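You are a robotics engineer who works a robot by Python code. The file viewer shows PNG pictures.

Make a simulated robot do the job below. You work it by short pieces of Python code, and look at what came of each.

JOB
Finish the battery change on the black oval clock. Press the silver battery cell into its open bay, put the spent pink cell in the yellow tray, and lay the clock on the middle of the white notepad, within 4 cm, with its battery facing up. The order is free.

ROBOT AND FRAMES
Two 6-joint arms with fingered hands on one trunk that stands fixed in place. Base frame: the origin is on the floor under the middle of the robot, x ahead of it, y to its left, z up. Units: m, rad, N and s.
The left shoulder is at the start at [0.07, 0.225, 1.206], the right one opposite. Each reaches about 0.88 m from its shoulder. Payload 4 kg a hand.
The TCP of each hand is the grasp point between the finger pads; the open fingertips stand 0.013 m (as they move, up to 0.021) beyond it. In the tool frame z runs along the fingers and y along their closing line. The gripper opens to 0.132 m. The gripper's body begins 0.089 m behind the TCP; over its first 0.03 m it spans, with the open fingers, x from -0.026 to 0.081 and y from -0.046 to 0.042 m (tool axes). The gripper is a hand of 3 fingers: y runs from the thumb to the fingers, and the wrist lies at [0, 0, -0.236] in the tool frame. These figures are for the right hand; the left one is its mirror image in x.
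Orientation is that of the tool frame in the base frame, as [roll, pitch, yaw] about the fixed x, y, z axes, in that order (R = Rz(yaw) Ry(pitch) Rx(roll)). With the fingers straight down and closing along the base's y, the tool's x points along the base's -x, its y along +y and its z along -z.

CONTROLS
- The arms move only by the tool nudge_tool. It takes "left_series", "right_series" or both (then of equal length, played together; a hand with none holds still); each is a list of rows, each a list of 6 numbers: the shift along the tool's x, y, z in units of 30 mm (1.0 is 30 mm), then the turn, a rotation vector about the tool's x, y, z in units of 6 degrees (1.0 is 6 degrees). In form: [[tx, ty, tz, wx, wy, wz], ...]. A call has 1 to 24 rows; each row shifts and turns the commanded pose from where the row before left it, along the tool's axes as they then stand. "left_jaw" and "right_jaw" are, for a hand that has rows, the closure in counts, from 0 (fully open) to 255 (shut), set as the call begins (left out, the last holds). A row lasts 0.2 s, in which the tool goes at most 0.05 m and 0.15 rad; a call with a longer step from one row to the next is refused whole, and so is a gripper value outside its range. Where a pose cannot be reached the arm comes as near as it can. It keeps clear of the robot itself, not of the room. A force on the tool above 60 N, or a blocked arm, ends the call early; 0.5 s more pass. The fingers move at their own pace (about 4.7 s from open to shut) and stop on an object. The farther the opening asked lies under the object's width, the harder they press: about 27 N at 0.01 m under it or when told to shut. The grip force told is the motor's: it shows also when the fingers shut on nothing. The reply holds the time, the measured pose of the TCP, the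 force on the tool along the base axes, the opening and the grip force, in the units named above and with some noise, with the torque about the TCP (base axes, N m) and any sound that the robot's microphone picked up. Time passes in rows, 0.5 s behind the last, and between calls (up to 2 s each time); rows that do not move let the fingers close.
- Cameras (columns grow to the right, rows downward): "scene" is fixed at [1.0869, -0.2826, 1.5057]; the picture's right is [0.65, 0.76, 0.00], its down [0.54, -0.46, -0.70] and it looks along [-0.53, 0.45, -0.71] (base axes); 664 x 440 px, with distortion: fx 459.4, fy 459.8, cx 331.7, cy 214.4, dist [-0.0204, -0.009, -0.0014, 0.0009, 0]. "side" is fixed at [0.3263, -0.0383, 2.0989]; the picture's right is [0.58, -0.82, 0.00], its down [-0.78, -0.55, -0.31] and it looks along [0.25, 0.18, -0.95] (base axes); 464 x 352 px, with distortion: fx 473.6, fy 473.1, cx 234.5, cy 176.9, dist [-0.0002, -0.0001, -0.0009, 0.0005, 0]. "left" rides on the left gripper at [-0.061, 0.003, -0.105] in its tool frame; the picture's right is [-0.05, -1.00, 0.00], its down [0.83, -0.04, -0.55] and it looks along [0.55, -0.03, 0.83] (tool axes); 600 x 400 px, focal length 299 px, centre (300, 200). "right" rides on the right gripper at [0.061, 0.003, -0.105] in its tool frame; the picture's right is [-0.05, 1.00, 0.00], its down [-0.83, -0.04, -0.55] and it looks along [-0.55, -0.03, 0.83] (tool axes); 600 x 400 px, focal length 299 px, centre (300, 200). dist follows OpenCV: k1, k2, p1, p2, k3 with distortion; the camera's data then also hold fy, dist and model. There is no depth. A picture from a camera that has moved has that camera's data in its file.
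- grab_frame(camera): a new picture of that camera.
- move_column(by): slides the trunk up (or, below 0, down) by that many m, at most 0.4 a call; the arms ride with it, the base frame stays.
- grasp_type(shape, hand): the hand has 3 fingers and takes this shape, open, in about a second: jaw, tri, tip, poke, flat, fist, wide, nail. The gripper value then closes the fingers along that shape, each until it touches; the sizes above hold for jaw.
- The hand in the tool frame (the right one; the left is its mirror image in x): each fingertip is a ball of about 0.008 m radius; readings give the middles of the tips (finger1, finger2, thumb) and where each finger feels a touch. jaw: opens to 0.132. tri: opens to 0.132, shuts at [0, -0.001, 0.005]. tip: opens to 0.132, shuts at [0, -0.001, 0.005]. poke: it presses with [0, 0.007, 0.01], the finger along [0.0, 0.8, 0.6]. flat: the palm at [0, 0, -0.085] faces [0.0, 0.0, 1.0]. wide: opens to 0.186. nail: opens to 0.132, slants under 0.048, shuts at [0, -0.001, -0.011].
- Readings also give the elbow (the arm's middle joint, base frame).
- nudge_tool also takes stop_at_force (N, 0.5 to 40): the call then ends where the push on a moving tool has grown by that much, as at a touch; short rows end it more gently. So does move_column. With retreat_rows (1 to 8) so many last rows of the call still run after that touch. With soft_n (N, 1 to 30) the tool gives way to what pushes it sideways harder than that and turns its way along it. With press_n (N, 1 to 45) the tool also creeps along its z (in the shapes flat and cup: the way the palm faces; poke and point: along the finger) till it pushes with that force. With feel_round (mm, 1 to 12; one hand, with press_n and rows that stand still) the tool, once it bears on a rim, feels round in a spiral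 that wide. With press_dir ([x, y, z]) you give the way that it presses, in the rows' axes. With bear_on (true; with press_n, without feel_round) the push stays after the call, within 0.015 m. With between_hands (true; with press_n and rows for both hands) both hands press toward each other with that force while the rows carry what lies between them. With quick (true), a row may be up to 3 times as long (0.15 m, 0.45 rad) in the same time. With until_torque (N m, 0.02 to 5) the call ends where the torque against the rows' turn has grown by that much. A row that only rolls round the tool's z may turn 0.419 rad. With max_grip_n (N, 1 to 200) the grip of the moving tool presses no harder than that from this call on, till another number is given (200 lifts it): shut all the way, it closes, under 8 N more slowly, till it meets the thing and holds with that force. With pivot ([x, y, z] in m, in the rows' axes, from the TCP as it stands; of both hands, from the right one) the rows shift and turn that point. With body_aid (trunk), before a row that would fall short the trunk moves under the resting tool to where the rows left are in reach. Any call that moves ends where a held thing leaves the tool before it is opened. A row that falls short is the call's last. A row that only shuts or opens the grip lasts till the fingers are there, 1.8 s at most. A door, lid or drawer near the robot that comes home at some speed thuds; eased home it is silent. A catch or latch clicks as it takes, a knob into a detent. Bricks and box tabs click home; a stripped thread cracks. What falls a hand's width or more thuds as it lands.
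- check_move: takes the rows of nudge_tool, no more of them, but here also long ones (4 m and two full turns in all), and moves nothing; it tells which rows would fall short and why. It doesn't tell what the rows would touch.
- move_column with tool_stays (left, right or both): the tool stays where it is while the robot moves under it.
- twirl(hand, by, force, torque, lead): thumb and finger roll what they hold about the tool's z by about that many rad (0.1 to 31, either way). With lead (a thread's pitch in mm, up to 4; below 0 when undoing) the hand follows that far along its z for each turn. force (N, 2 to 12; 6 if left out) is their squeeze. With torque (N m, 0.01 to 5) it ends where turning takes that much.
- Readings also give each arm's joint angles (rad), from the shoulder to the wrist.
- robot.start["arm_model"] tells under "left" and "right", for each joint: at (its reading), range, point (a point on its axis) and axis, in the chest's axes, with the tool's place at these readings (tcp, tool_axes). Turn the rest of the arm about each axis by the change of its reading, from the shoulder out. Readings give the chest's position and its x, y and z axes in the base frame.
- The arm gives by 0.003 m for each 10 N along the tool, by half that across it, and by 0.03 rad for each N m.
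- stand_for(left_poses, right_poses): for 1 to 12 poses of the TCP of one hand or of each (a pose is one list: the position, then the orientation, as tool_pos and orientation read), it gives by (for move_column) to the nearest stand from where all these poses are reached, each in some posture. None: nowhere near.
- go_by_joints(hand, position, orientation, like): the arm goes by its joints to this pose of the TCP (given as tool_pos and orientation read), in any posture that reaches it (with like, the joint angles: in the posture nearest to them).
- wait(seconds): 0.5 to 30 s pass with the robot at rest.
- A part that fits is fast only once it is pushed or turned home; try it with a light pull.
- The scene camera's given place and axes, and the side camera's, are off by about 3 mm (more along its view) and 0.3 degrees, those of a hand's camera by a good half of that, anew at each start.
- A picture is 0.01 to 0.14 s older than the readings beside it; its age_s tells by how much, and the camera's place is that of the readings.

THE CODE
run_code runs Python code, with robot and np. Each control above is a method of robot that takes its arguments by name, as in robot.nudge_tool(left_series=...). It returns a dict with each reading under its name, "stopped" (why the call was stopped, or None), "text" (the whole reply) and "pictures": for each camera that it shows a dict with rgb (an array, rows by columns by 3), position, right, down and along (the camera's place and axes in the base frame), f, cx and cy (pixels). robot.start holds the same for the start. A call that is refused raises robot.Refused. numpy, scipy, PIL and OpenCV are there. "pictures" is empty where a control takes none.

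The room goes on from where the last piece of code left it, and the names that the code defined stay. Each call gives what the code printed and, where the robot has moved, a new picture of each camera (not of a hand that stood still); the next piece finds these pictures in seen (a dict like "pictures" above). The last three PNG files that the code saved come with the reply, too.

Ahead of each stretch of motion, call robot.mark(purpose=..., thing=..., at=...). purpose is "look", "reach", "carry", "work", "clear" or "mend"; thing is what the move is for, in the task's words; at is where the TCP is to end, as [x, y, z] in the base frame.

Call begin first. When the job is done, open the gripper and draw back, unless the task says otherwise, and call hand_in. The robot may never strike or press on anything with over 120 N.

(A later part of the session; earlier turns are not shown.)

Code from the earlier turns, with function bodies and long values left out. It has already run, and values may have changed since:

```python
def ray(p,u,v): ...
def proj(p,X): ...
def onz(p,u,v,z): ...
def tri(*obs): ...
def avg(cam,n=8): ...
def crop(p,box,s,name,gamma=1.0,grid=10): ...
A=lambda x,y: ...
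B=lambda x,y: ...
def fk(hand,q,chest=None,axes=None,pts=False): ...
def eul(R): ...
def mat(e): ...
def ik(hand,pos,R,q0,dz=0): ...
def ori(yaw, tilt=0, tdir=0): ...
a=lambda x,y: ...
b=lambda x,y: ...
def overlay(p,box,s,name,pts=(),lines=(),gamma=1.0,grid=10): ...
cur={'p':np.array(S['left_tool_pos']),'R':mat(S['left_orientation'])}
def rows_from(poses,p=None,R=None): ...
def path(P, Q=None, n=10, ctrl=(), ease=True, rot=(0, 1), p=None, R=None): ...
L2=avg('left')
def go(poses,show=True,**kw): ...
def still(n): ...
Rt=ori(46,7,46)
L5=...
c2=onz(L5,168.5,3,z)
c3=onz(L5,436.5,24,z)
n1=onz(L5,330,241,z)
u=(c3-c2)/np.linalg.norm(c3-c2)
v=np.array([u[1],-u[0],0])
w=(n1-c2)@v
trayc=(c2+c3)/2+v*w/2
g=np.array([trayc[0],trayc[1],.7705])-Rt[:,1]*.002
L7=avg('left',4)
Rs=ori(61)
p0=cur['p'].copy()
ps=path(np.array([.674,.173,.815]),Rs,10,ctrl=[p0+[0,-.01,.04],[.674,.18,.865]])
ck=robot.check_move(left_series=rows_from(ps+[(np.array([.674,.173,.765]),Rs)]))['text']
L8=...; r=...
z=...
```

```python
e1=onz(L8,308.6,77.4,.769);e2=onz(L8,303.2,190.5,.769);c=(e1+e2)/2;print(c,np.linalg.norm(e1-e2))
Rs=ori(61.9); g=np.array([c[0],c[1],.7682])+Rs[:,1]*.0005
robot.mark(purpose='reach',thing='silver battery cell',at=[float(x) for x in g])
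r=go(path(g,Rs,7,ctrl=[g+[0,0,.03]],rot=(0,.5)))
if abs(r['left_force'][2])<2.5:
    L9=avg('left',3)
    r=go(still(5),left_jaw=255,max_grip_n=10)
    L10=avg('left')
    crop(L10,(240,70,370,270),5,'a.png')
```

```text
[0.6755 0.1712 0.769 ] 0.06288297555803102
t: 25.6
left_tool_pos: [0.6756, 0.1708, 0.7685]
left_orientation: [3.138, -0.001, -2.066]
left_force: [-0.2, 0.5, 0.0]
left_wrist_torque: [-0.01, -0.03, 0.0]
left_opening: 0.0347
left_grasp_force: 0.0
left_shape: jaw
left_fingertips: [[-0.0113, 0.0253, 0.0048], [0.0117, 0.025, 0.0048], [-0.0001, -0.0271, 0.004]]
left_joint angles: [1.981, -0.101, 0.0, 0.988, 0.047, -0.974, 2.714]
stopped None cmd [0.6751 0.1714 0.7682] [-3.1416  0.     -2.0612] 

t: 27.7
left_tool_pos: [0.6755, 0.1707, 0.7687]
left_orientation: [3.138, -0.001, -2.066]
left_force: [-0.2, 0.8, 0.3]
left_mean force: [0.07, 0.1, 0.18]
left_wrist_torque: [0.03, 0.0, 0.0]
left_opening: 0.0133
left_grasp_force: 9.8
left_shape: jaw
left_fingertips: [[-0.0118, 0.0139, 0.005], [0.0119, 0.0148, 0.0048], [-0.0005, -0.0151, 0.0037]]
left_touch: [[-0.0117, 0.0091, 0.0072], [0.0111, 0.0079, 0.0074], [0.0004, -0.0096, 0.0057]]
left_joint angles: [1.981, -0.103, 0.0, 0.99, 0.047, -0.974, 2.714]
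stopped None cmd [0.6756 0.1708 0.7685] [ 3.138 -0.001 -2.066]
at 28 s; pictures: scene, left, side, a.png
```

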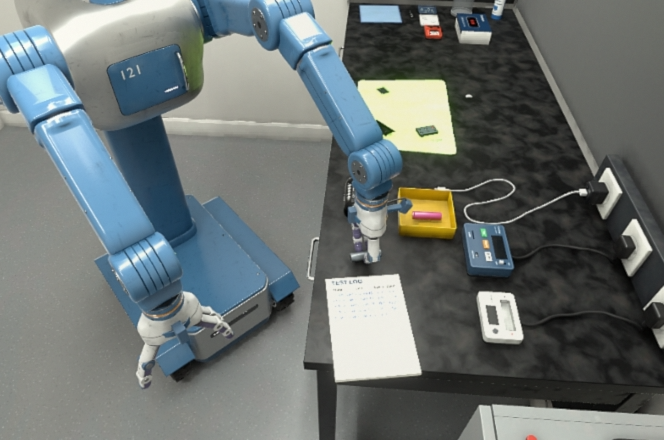

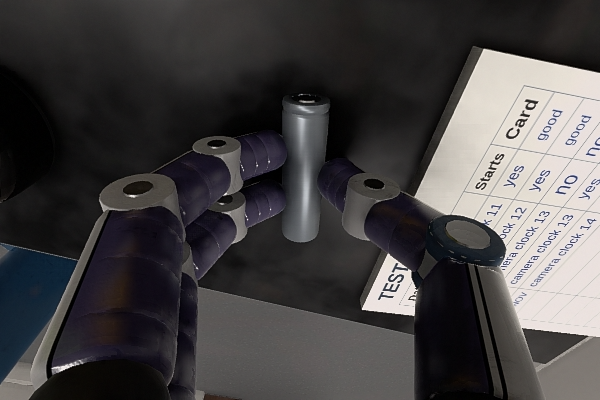

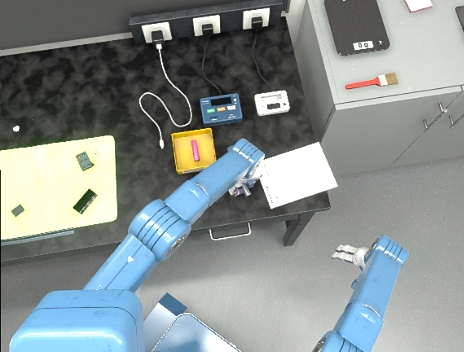

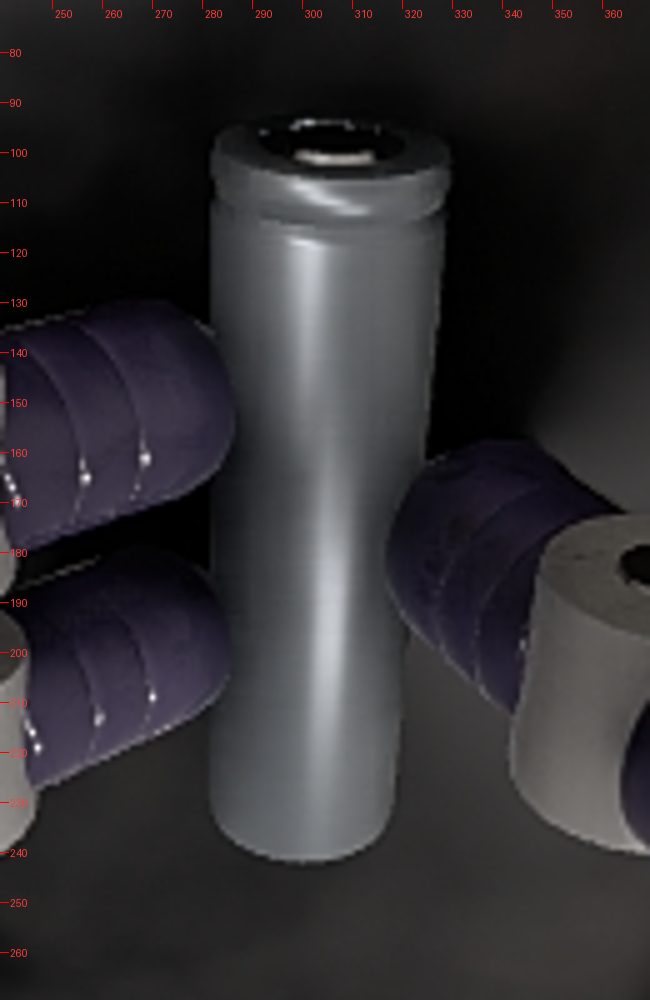

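```python
gp,gR=cur['p'].copy(),cur['R'].copy()
e1=onz(L10,305.8,105.6,.769)-[0,0,.009];e2=onz(L10,300,241.8,.769)-[0,0,.009]
print('cell in tool',gR.T@(e1-gp),gR.T@(e2-gp),np.linalg.norm(onz(L10,281.5,118,.76)-onz(L10,328,120,.76)))
Rb=ori(-45.5)
robot.mark(purpose='carry',thing='silver battery cell',at=[.548,.2766,.79])
p0=cur['p'].copy()
ps=path(np.array([.548,.2766,.84]),Rb,20,ctrl=[p0+[0,0,.06],p0+[-.02,.015,.11],[.555,.27,.87]],rot=(.08,1))
rw=np.array(rows_from(ps));print(np.linalg.norm(rw[:,3:],axis=1).max()*np.radians(6))
ck=robot.check_move(left_series=rows_from(ps+[(np.array([.548,.2766,.785]),Rb)]))['text'];print(ck)
if ck.startswith('every'):
    r=go(ps)
    L11=avg('left',12)
    crop(L11,(200,0,420,200),6,'a.png',.5)
```

```text
cell in tool [-0.0329 -0.      0.0087] [ 0.0294 -0.0012  0.0087] 0.017900447134499134
0.13430978670292157
every row is in reach
left fingertips at the last pose, as now bent (base frame): [[0.567, 0.278, 0.778], [0.55, 0.295, 0.778], [0.538, 0.266, 0.779]]
t: 29.0
left_tool_pos: [0.6718, 0.1744, 0.8067]
left_orientation: [3.138, 0.002, -2.233]
left_force: [-0.4, 0.2, -0.5]
left_wrist_torque: [-0.01, -0.02, 0.01]
left_opening: 0.0
left_grasp_force: 1.6
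left_shape: jaw
left_fingertips: [[-0.0127, 0.0073, 0.0054], [0.0122, 0.0073, 0.005], [-0.0001, -0.0083, 0.0037]]
left_joint angles: [2.068, -0.099, 0.0, 1.04, 0.052, -1.012, 2.541]
stopped in row 5 (left hand): the held thing left the tool; the commanded pose is now the measured one
stopped stopped in row 5 (left hand): the held thing left the tool; the commanded pose is now the measured one cmd [0.548  0.2766 0.84  ] [3.1416 0.     2.3475]
at 29 s; pictures: scene, left, side, a.png
```

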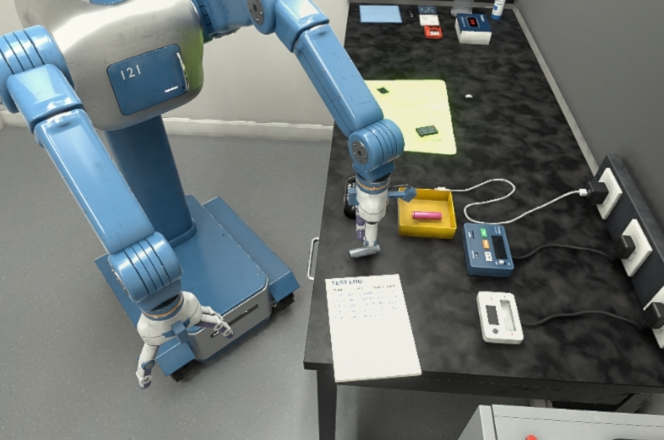

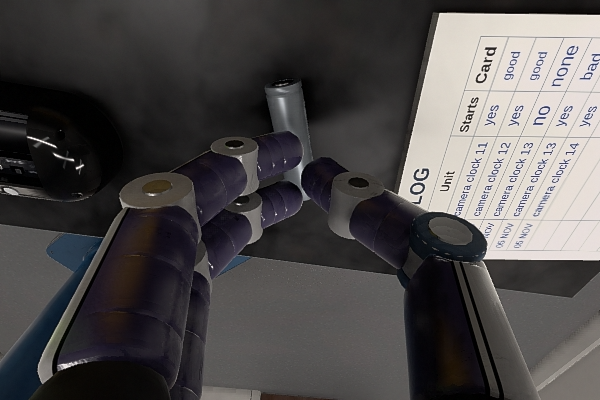

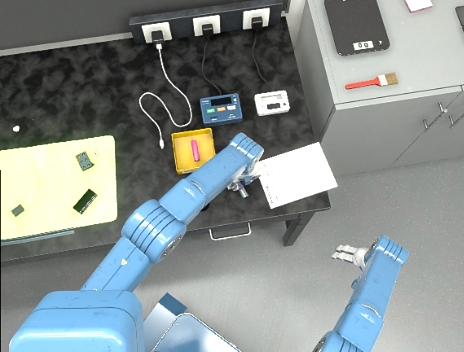

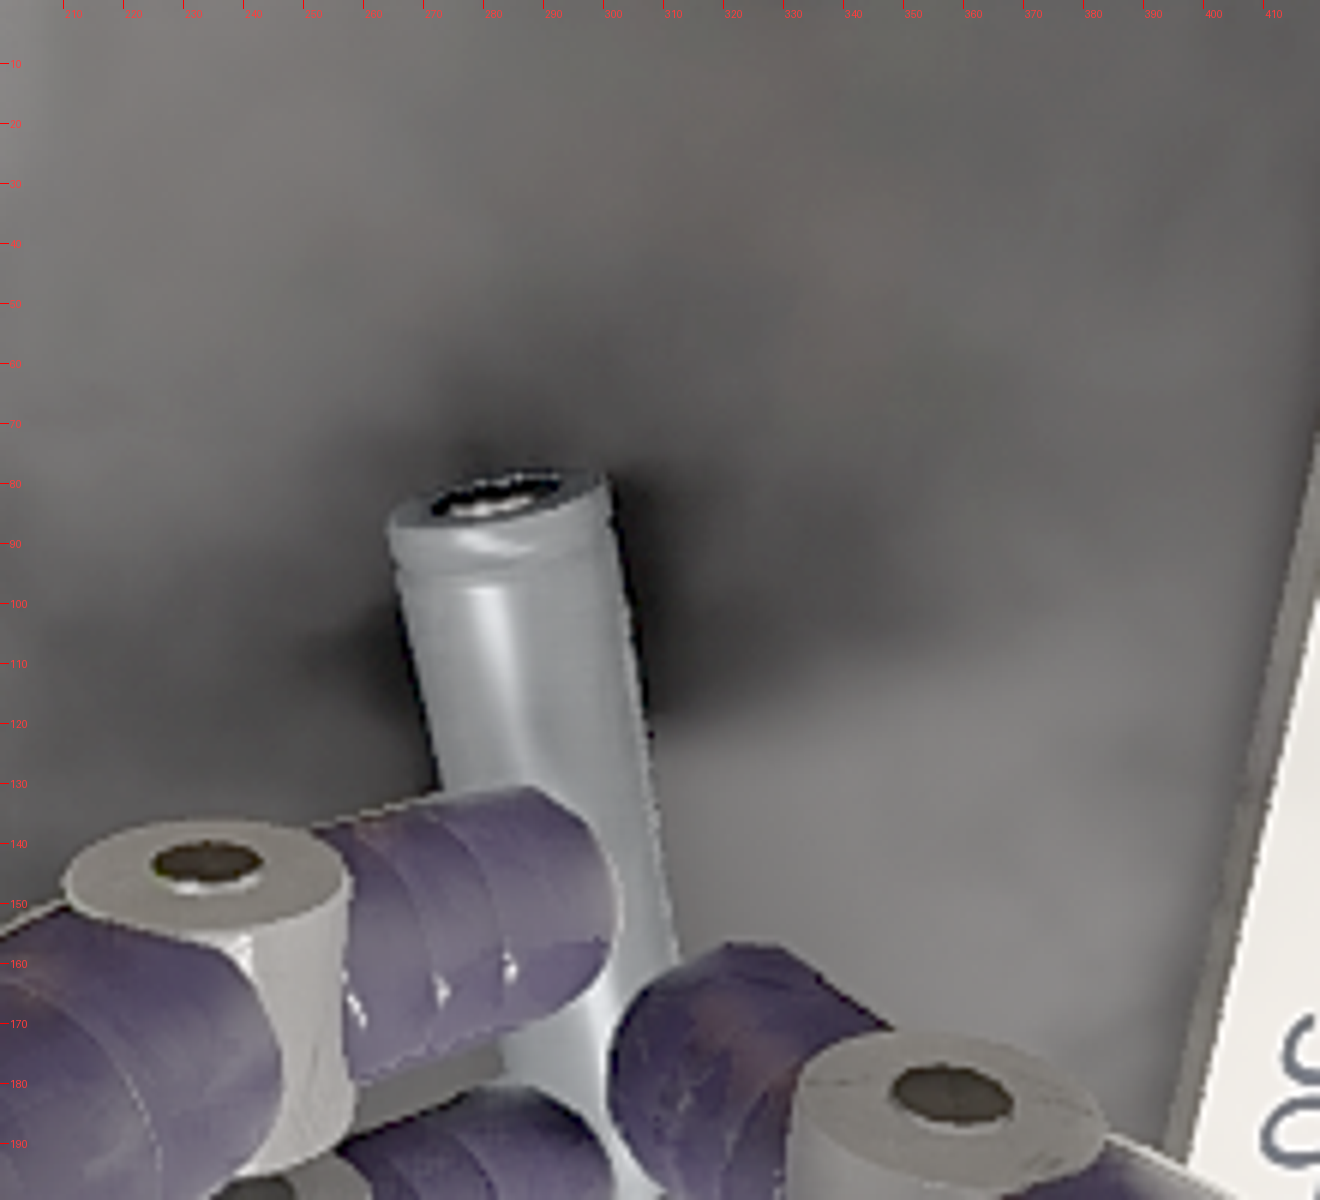

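```python
L11=avg('left',6)
crop(L11,(240,60,350,220),7,'a.png',.6)
e1=onz(L11,282.5,82,.7605); m=onz(L11,290,128,.7605)
print(e1,m,np.degrees(np.arctan2(*(e1-m)[[1,0]])))
for a_,b_ in [((265.5,96),(273,132)),((302.5,90),(312.8,158))]:
    d=onz(L11,*a_,.7605)-onz(L11,*b_,.7605);print(np.degrees(np.arctan2(d[1],d[0])))
```

```text
[0.6823 0.2036 0.7605] [0.6719 0.1831 0.7605] 62.94600644503166
63.5410307802927
64.22029995285094
at 29 s; pictures: a.png
```

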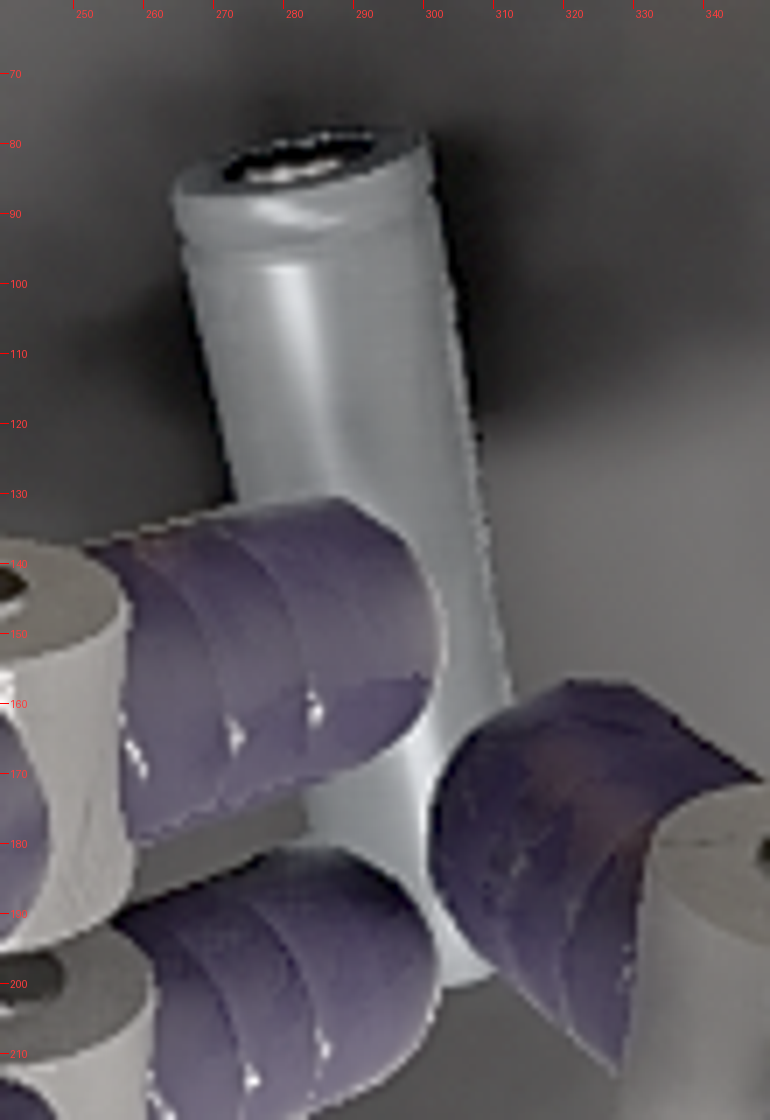

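```python
Rs=ori(63.6); c=e1-0.0312*np.array([np.cos(np.radians(63.6)),np.sin(np.radians(63.6)),0])
g=np.array([c[0],c[1],.7645])+Rs[:,1]*.0005
robot.mark(purpose='mend',thing='silver battery cell',at=[float(x) for x in g])
r=go(path(g+[0,0,.02],Rs,7,ctrl=[g+[0,0,.04]],rot=(0,.8)),left_jaw=190)
L12=avg('left',4)
crop(L12,(240,60,370,250),5,'a.png',.7)
```

```text
t: 30.8
left_tool_pos: [0.669, 0.177, 0.7837]
left_orientation: [3.141, -0.005, -2.033]
left_force: [-0.1, 0.8, 0.4]
left_wrist_torque: [0.06, 0.02, 0.02]
left_opening: 0.0346
left_grasp_force: 0.0
left_shape: jaw
left_fingertips: [[-0.0118, 0.0251, 0.0051], [0.0126, 0.0235, 0.0046], [0.0, -0.0258, 0.0038]]
left_joint angles: [2.04, -0.094, 0.0, 1.059, 0.056, -0.962, 2.731]
stopped None cmd [0.668  0.1758 0.7845] [-3.1416  0.     -2.0316]
at 31 s; pictures: scene, left, side, a.png
```

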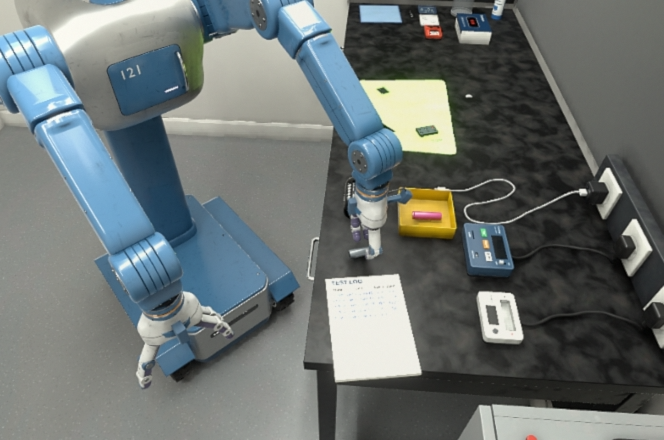

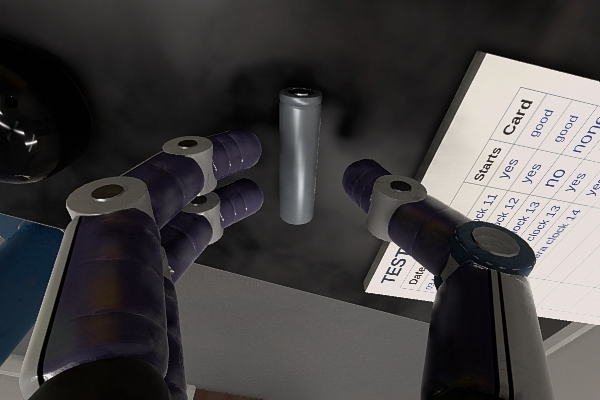

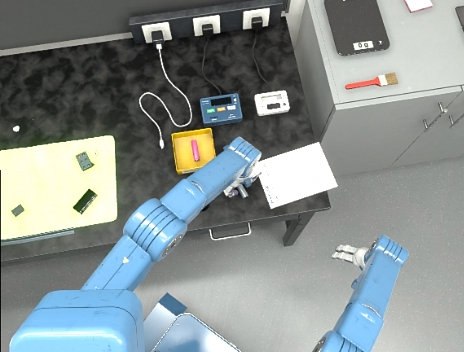

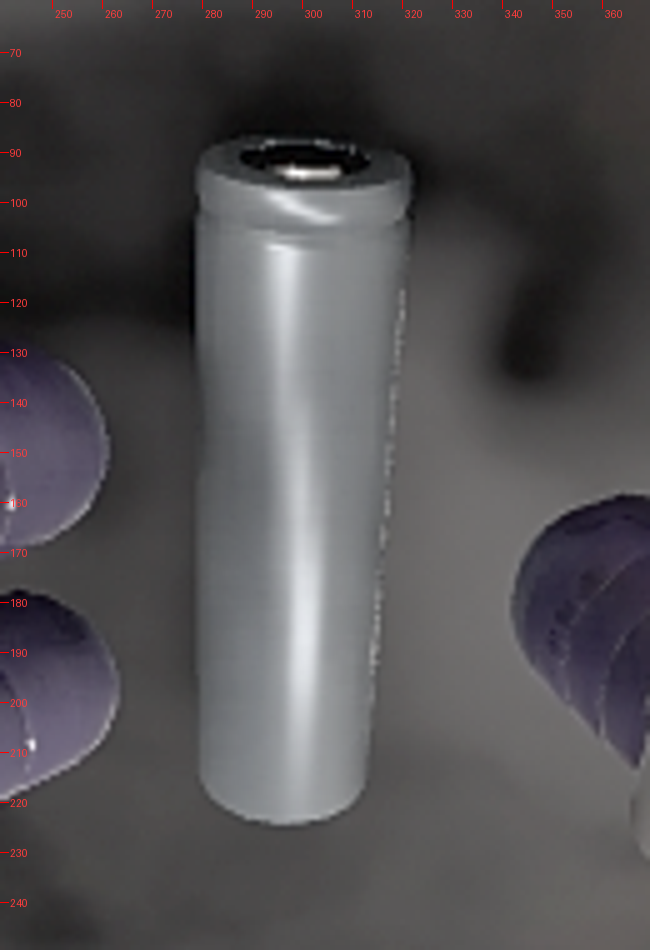

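```python
e1=onz(L12,300.5,97.4,.7695);e2=onz(L12,296.2,224.2,.7695);c=(e1+e2)/2;print(c,np.linalg.norm(e1-e2),np.degrees(np.arctan2(*(e1-e2)[[1,0]])))
g=np.array([c[0],c[1],.7645])+Rs[:,1]*.0005
robot.mark(purpose='mend',thing='silver battery cell',at=[float(x) for x in g])
ps=path(g+[0,0,.004],Rs,4,ease=False)
ps+=[(g+[0,0,.004-.001*i],Rs) for i in range(1,10)]
r=go(ps,stop_at_force=2)
```

```text
[0.6685 0.1754 0.7695] 0.06294990875313329 64.55663795135149
t: 33.4
left_tool_pos: [0.6676, 0.1752, 0.7646]
left_orientation: [-3.14, 0.003, -2.033]
left_force: [-0.4, 0.0, 2.0]
left_wrist_torque: [0.02, 0.02, 0.01]
left_opening: 0.0347
left_grasp_force: 0.0
left_shape: jaw
left_fingertips: [[-0.0118, 0.0251, 0.0051], [0.0126, 0.0235, 0.0046], [0.0, -0.0258, 0.0038]]
left_touch: [[-0.0101, 0.0238, 0.0138], -, -]
left_joint angles: [2.005, -0.099, 0.0, 1.054, 0.047, -0.929, 2.742]
stopped in row 10 (left hand): the force on the tool changed by as much as was asked; the commanded pose now lies on the row's line, as far along as the tool got
stopped stopped in row 10 (left hand): the force on the tool changed by as much as was asked; the commanded pose now lies on the row's line, as far along as the tool got cmd [0.6681 0.1756 0.7595] [-3.1416  0.     -2.0316]
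at 33 s; pictures: scene, left, side
```

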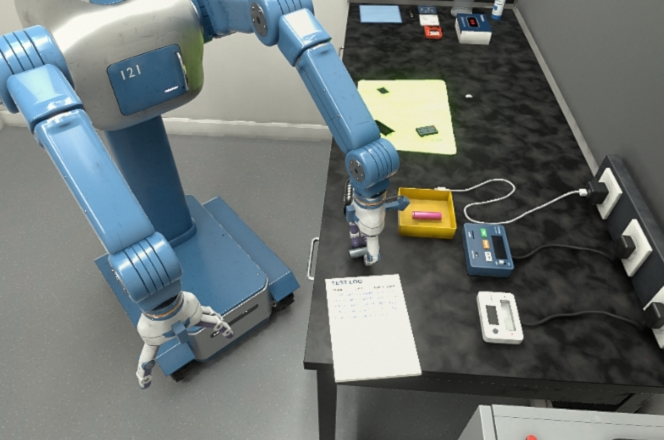

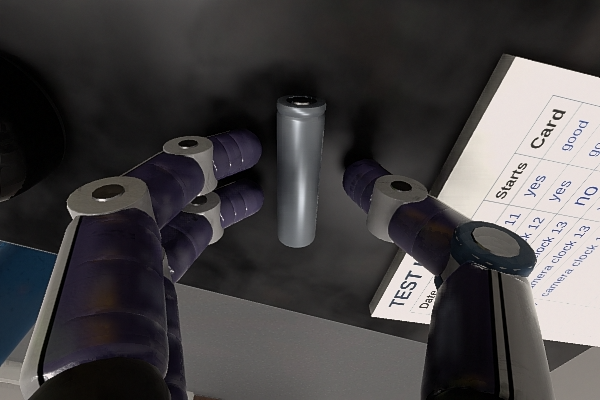

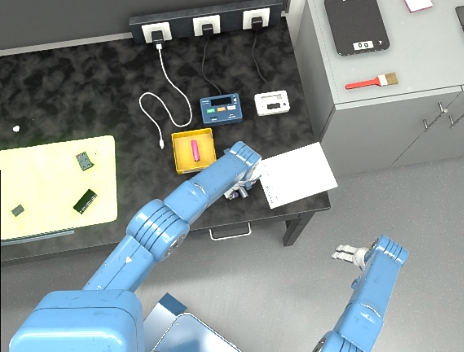

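```python
r=go(still(5),left_jaw=255,max_grip_n=9)
L13=avg('left')
crop(L13,(240,70,370,270),5,'a.png',.7)
```

```text
t: 35.5
left_tool_pos: [0.6676, 0.1751, 0.7646]
left_orientation: [-3.138, 0.003, -2.033]
left_force: [1.0, -0.7, 1.8]
left_mean force: [-0.2, 0.16, 2.22]
left_wrist_torque: [-0.03, -0.05, 0.03]
left_opening: 0.0144
left_grasp_force: 8.9
left_shape: jaw
left_fingertips: [[-0.0123, 0.0137, 0.0045], [0.0117, 0.0137, 0.0047], [-0.0007, -0.0158, 0.0032]]
left_touch: [[-0.0103, 0.0088, 0.0052], [0.0124, 0.0098, 0.0037], [-0.0004, -0.0115, 0.0058]]
left_joint angles: [2.005, -0.099, 0.0, 1.056, 0.047, -0.927, 2.742]
stopped None cmd [0.6676 0.1752 0.7646] [-3.14   0.003 -2.033]
at 36 s; pictures: scene, left, side, a.png
```

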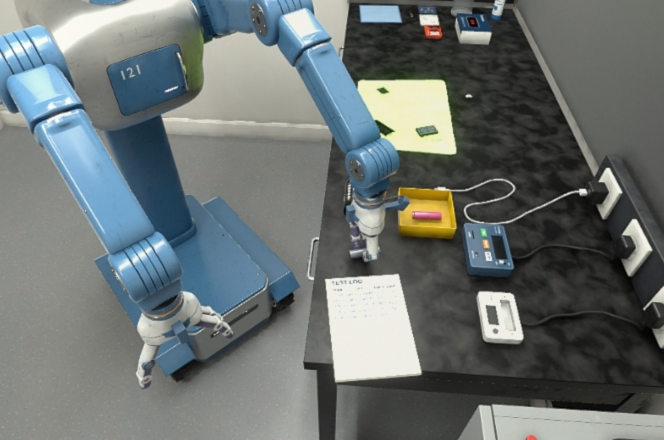

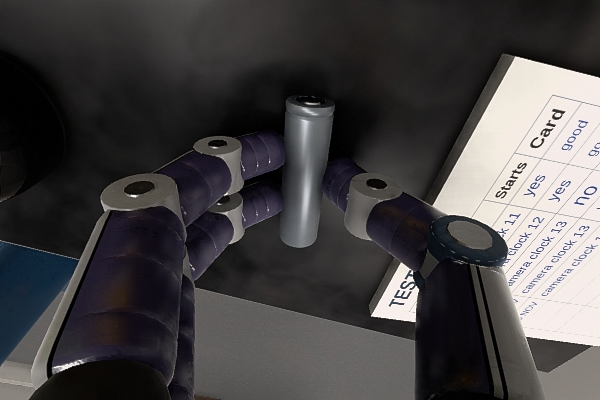

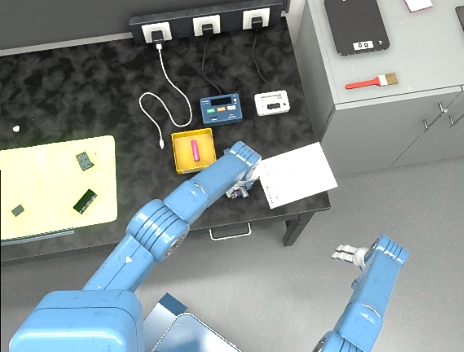

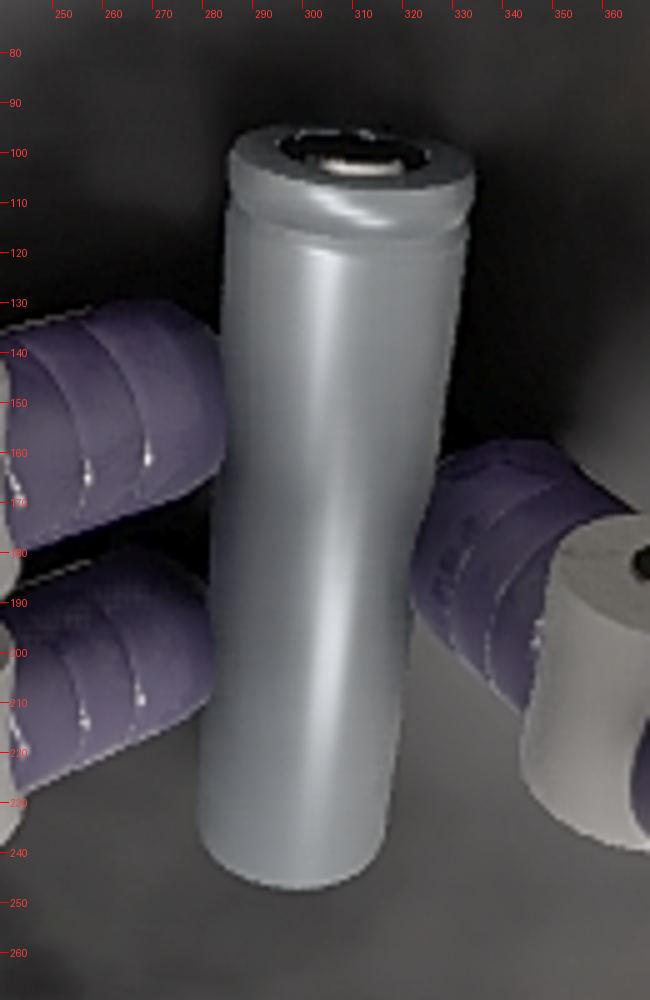

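```python
gp,gR=cur['p'].copy(),cur['R'].copy()
robot.mark(purpose='carry',thing='silver battery cell',at=[.548,.2766,.79])
p0=cur['p'].copy()
ps=path(np.array([.548,.2766,.84]),Rb,22,ctrl=[p0+[0,0,.06],p0+[-.02,.015,.11],[.555,.27,.87]],rot=(.1,1))
rw=np.array(rows_from(ps));print(np.linalg.norm(rw[:,3:],axis=1).max()*np.radians(6))
r=go(ps)
L14=avg('left',12); P14=(cur['p'].copy(),cur['R'].copy())
crop(L14,(220,20,420,260),5,'a.png',.5)
```

```text
0.1270701046531001
t: 40.4
left_tool_pos: [0.5487, 0.2755, 0.8395]
left_orientation: [3.137, 0.003, 2.345]
left_force: [-0.1, -0.8, -0.5]
left_wrist_torque: [0.02, 0.0, 0.0]
left_opening: 0.0142
left_grasp_force: 8.9
left_shape: jaw
left_fingertips: [[-0.0123, 0.0137, 0.0045], [0.0117, 0.0137, 0.0047], [-0.0007, -0.0158, 0.0032]]
left_touch: [[-0.0106, 0.0079, 0.0055], [0.0116, 0.0095, 0.0043], [0.0003, -0.0096, 0.0041]]
left_joint angles: [2.482, 0.168, 0.0, 1.735, -0.199, -0.726, 0.819]
stopped None cmd [0.548  0.2766 0.84  ] [3.1416 0.     2.3475]
at 40 s; pictures: scene, left, side, a.png
```

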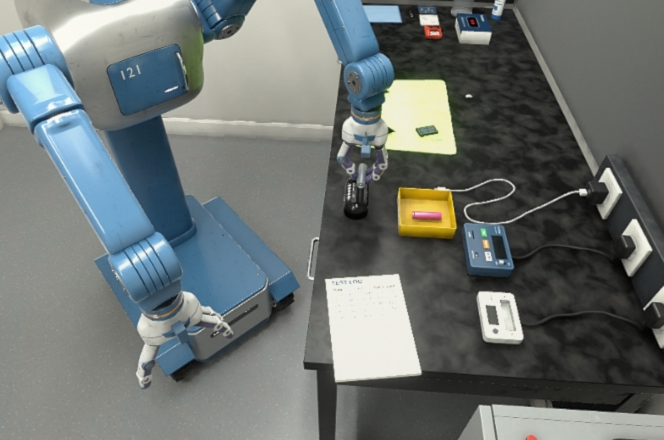

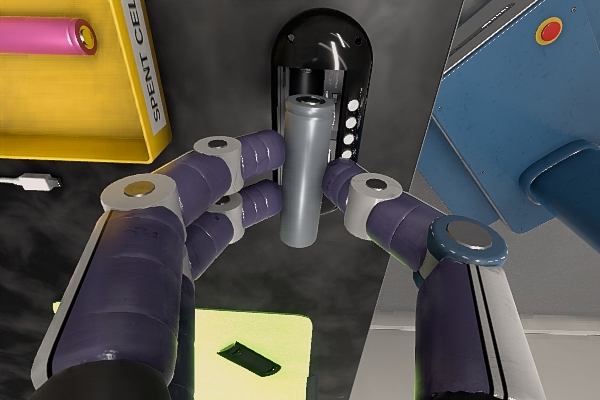

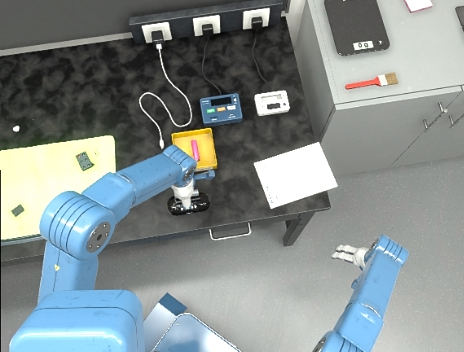

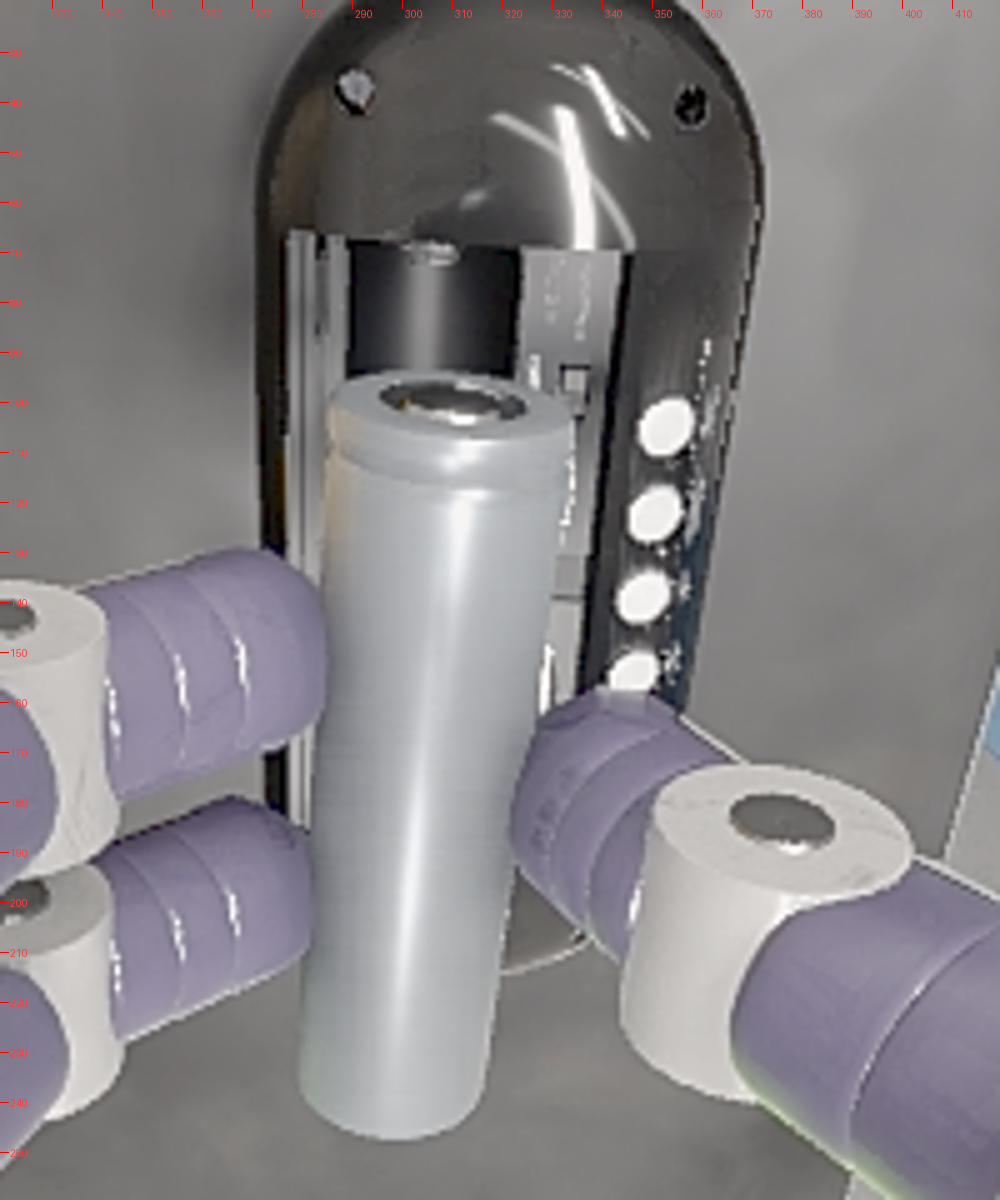

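```python
bt=[]
for a_,b_ in zip([(352.7,105),(350.6,122.3),(348.3,139),(346.3,154.5)],[(255.3,368.3),(242.5,368),(230.3,367.6),(217.5,367.3)]):
    X,e=tri((L14,*a_),(L7,*b_));print('button',X,e);bt.append(X)
print('screw',tri((L8,58.5,90),(L5,297.3,326.5),(L14,290.7,37.5)))
print('bay outer R',tri((L8,26,65),(L5,280.7,318.5),(L14,277.3,65.8)))
print('bay inner R',tri((L8,29.5,145),(L5,278.7,355),(L14,346.5,70)))
print('contact',tri((L7,276,335.5),(L14,306,71)))
print('switch',tri((L7,260,355),(L14,334.5,95.5),(L8,4.5,120)))
def hd(d): return np.degrees(np.arctan2(d[1],d[0]))
for z in [.775,.778]:
    a1=onz(L14,289.2,67.5,z);a2=onz(L14,323.8,69,z);print(z,'trough end',(a1+a2)/2,np.linalg.norm(a1-a2))
    print(' edge',hd(onz(L14,277.3,66,z)-onz(L14,277.3,182,z)),hd(onz(L14,343.7,70,z)-onz(L14,335,157,z)),hd(bt[0]-bt[3]))
    print(' L7 edge',hd(onz(L7,278,348.5,z)-onz(L7,186,345.2,z)),onz(L7,278,348.5,z),onz(L7,186,345.2,z))
for zc in [.7602,.7607]:
    e1=onz(L13,309.8,107.6,zc+.009)-[0,0,.009];e2=onz(L13,298,247.3,zc+.009)-[0,0,.009]
    t1,t2=gR.T@(e1-gp),gR.T@(e2-gp)
    print('cell in tool',t1,t2,hd(t2-t1),np.linalg.norm(onz(L13,284.3,120,zc)-onz(L13,332.8,123,zc)))
crop(L14,(270,55,360,125),12,'a.png',.6,5)
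crop(L7,(175,315,215,360),22,'b.png',.6,5)
crop(L7,(258,315,298,360),22,'c.png',.6,5)
```

```text
button [0.5393 0.2439 0.7804] [0.0007687461049515179, 0.0007687461049515213]
button [0.5322 0.2507 0.7803] [0.0005843375570464477, 0.0005843375570463154]
button [0.5255 0.2575 0.7805] [0.0007648225123831237, 0.0007648225123831224]
button [0.5185 0.2644 0.7806] [0.0006809463253166657, 0.0006809463253166117]
screw (array([0.5849, 0.2463, 0.7776]), [0.0008359469582899664, 0.0004992191509796123, 0.0008832483888176602])
bay outer R (array([0.5803, 0.2602, 0.7768]), [0.000796816538536659, 0.00048754544537480754, 0.0010436021606222447])
bay inner R (array([0.5551, 0.2346, 0.7819]), [0.0016191580458526462, 0.0004952951760492251, 0.0014025385317351727])
contact (array([0.5678, 0.252 , 0.7705]), [0.000968304433264642, 0.0009683044332645038])
switch (array([0.5483, 0.2482, 0.7756]), [0.000495771300109716, 0.0007984301203974232, 0.0004970590952843855])
0.775 trough end [0.5685 0.251  0.775 ] 0.018146987671821477
 edge -44.97444203955887 -44.06786944251417 -44.50348043474965
 L7 edge -44.59082713196811 [0.564  0.2438 0.775 ] [0.5138 0.2932 0.775 ]
0.778 trough end [0.5689 0.2507 0.778 ] 0.017824087535312248
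 edge -44.97444203955893 -44.067869442514095 -44.50348043474965
 L7 edge -44.59082713196811 [0.5668 0.2466 0.778 ] [0.5177 0.2951 0.778 ]
cell in tool [-0.0317 -0.0016  0.0045] [ 0.0314 -0.0005  0.0043] 0.9353555964752194 0.0182880823535321
cell in tool [-0.0318 -0.0015  0.004 ] [ 0.0309 -0.0005  0.0038] 0.9353555964751401 0.018204954706470593
at 40 s; pictures: a.png, b.png, c.png
```

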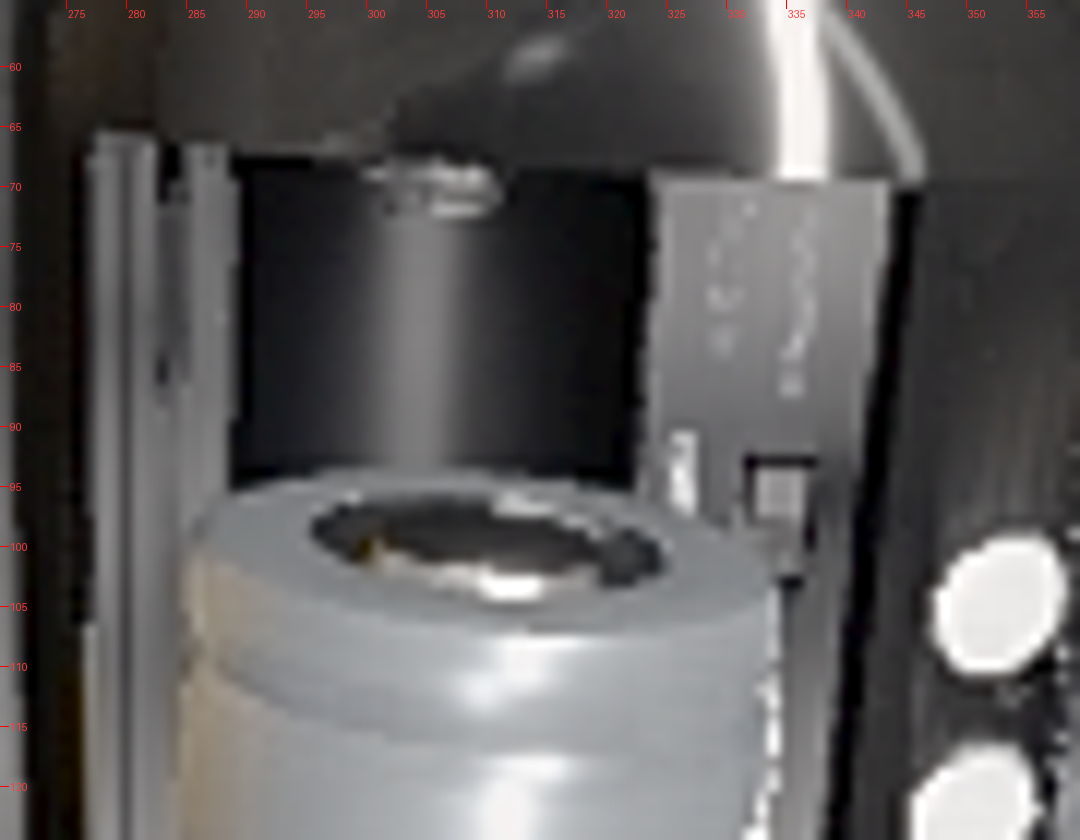

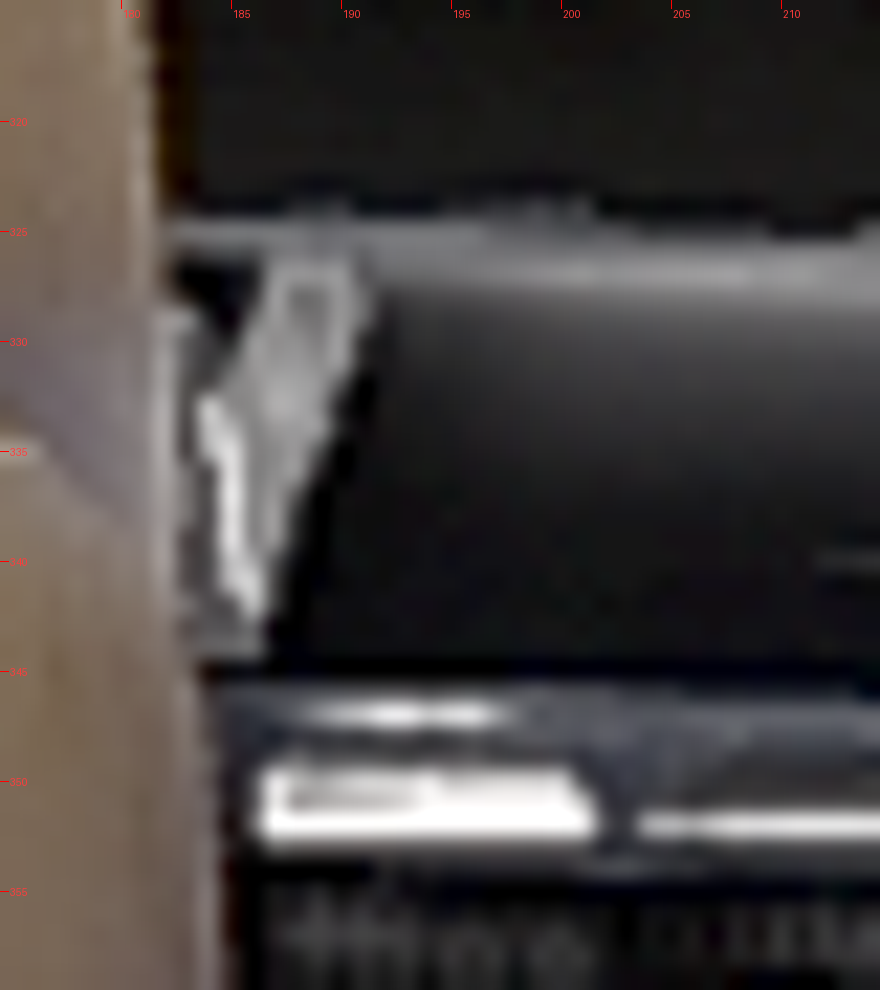

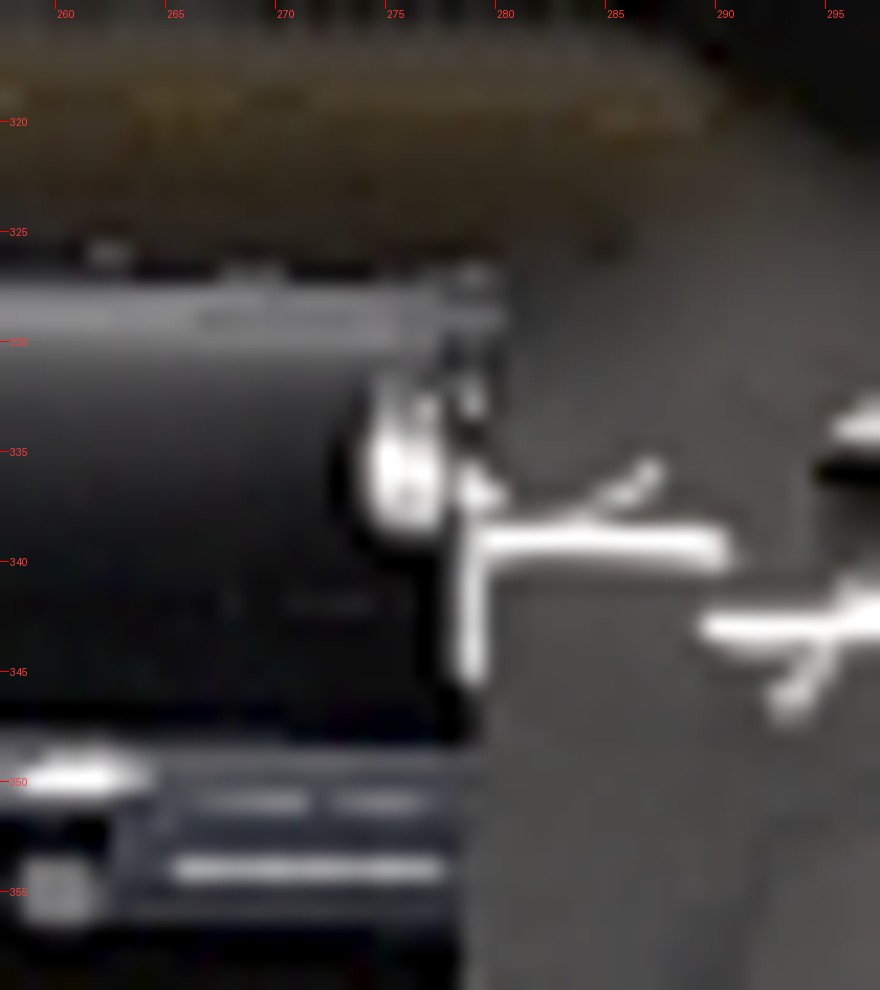

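```python
U=np.array([np.cos(np.radians(-44.5)),np.sin(np.radians(-44.5)),0]);N=np.array([-U[1],U[0],0]);Z=np.array([0,0,1.])
seat=.1951*U+.5775*N
CT=np.array([-.0003,-.00105,.0042]); Rb=ori(-43.6)
g=seat+Z*.7955-Rb@CT
robot.mark(purpose='carry',thing='silver battery cell',at=[float(g[0]),float(g[1]),.79])
r=go(path(g,Rb,7,ctrl=[g+Z*.02],rot=(0,.6)))
L15=avg('left',12); sc15=avg('scene',6); sd15=avg('side',6)
cc=cur['p']+cur['R']@CT; print(cc@U,cc@N,cc[2])
crop(L15,(240,30,400,260),6,'a.png',.55)
crop(sc15,(325,150,395,230),12,'b.png',.6)
crop(sd15,(155,175,225,225),14,'c.png',.6)
```

```text
t: 42.2
left_tool_pos: [0.5447, 0.2756, 0.7993]
left_orientation: [-3.136, -0.002, 2.388]
left_force: [-0.3, 0.7, -0.8]
left_wrist_torque: [0.01, -0.02, 0.01]
left_opening: 0.0142
left_grasp_force: 9.1
left_shape: jaw
left_fingertips: [[-0.0123, 0.0137, 0.0045], [0.0117, 0.0137, 0.0047], [-0.0007, -0.0158, 0.0032]]
left_touch: [[-0.0108, 0.0084, 0.0045], [0.0129, 0.0094, 0.0038], [0.0003, -0.0106, 0.0042]]
left_joint angles: [2.398, 0.173, 0.0, 1.742, -0.204, -0.642, 0.86]
stopped None cmd [0.5444 0.2761 0.7997] [3.1416 0.     2.3806] 

0.1956532323655936 0.5772906427800107 0.7951053463273332
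at 42 s; pictures: scene, left, side, a.png, b.png, c.png
```

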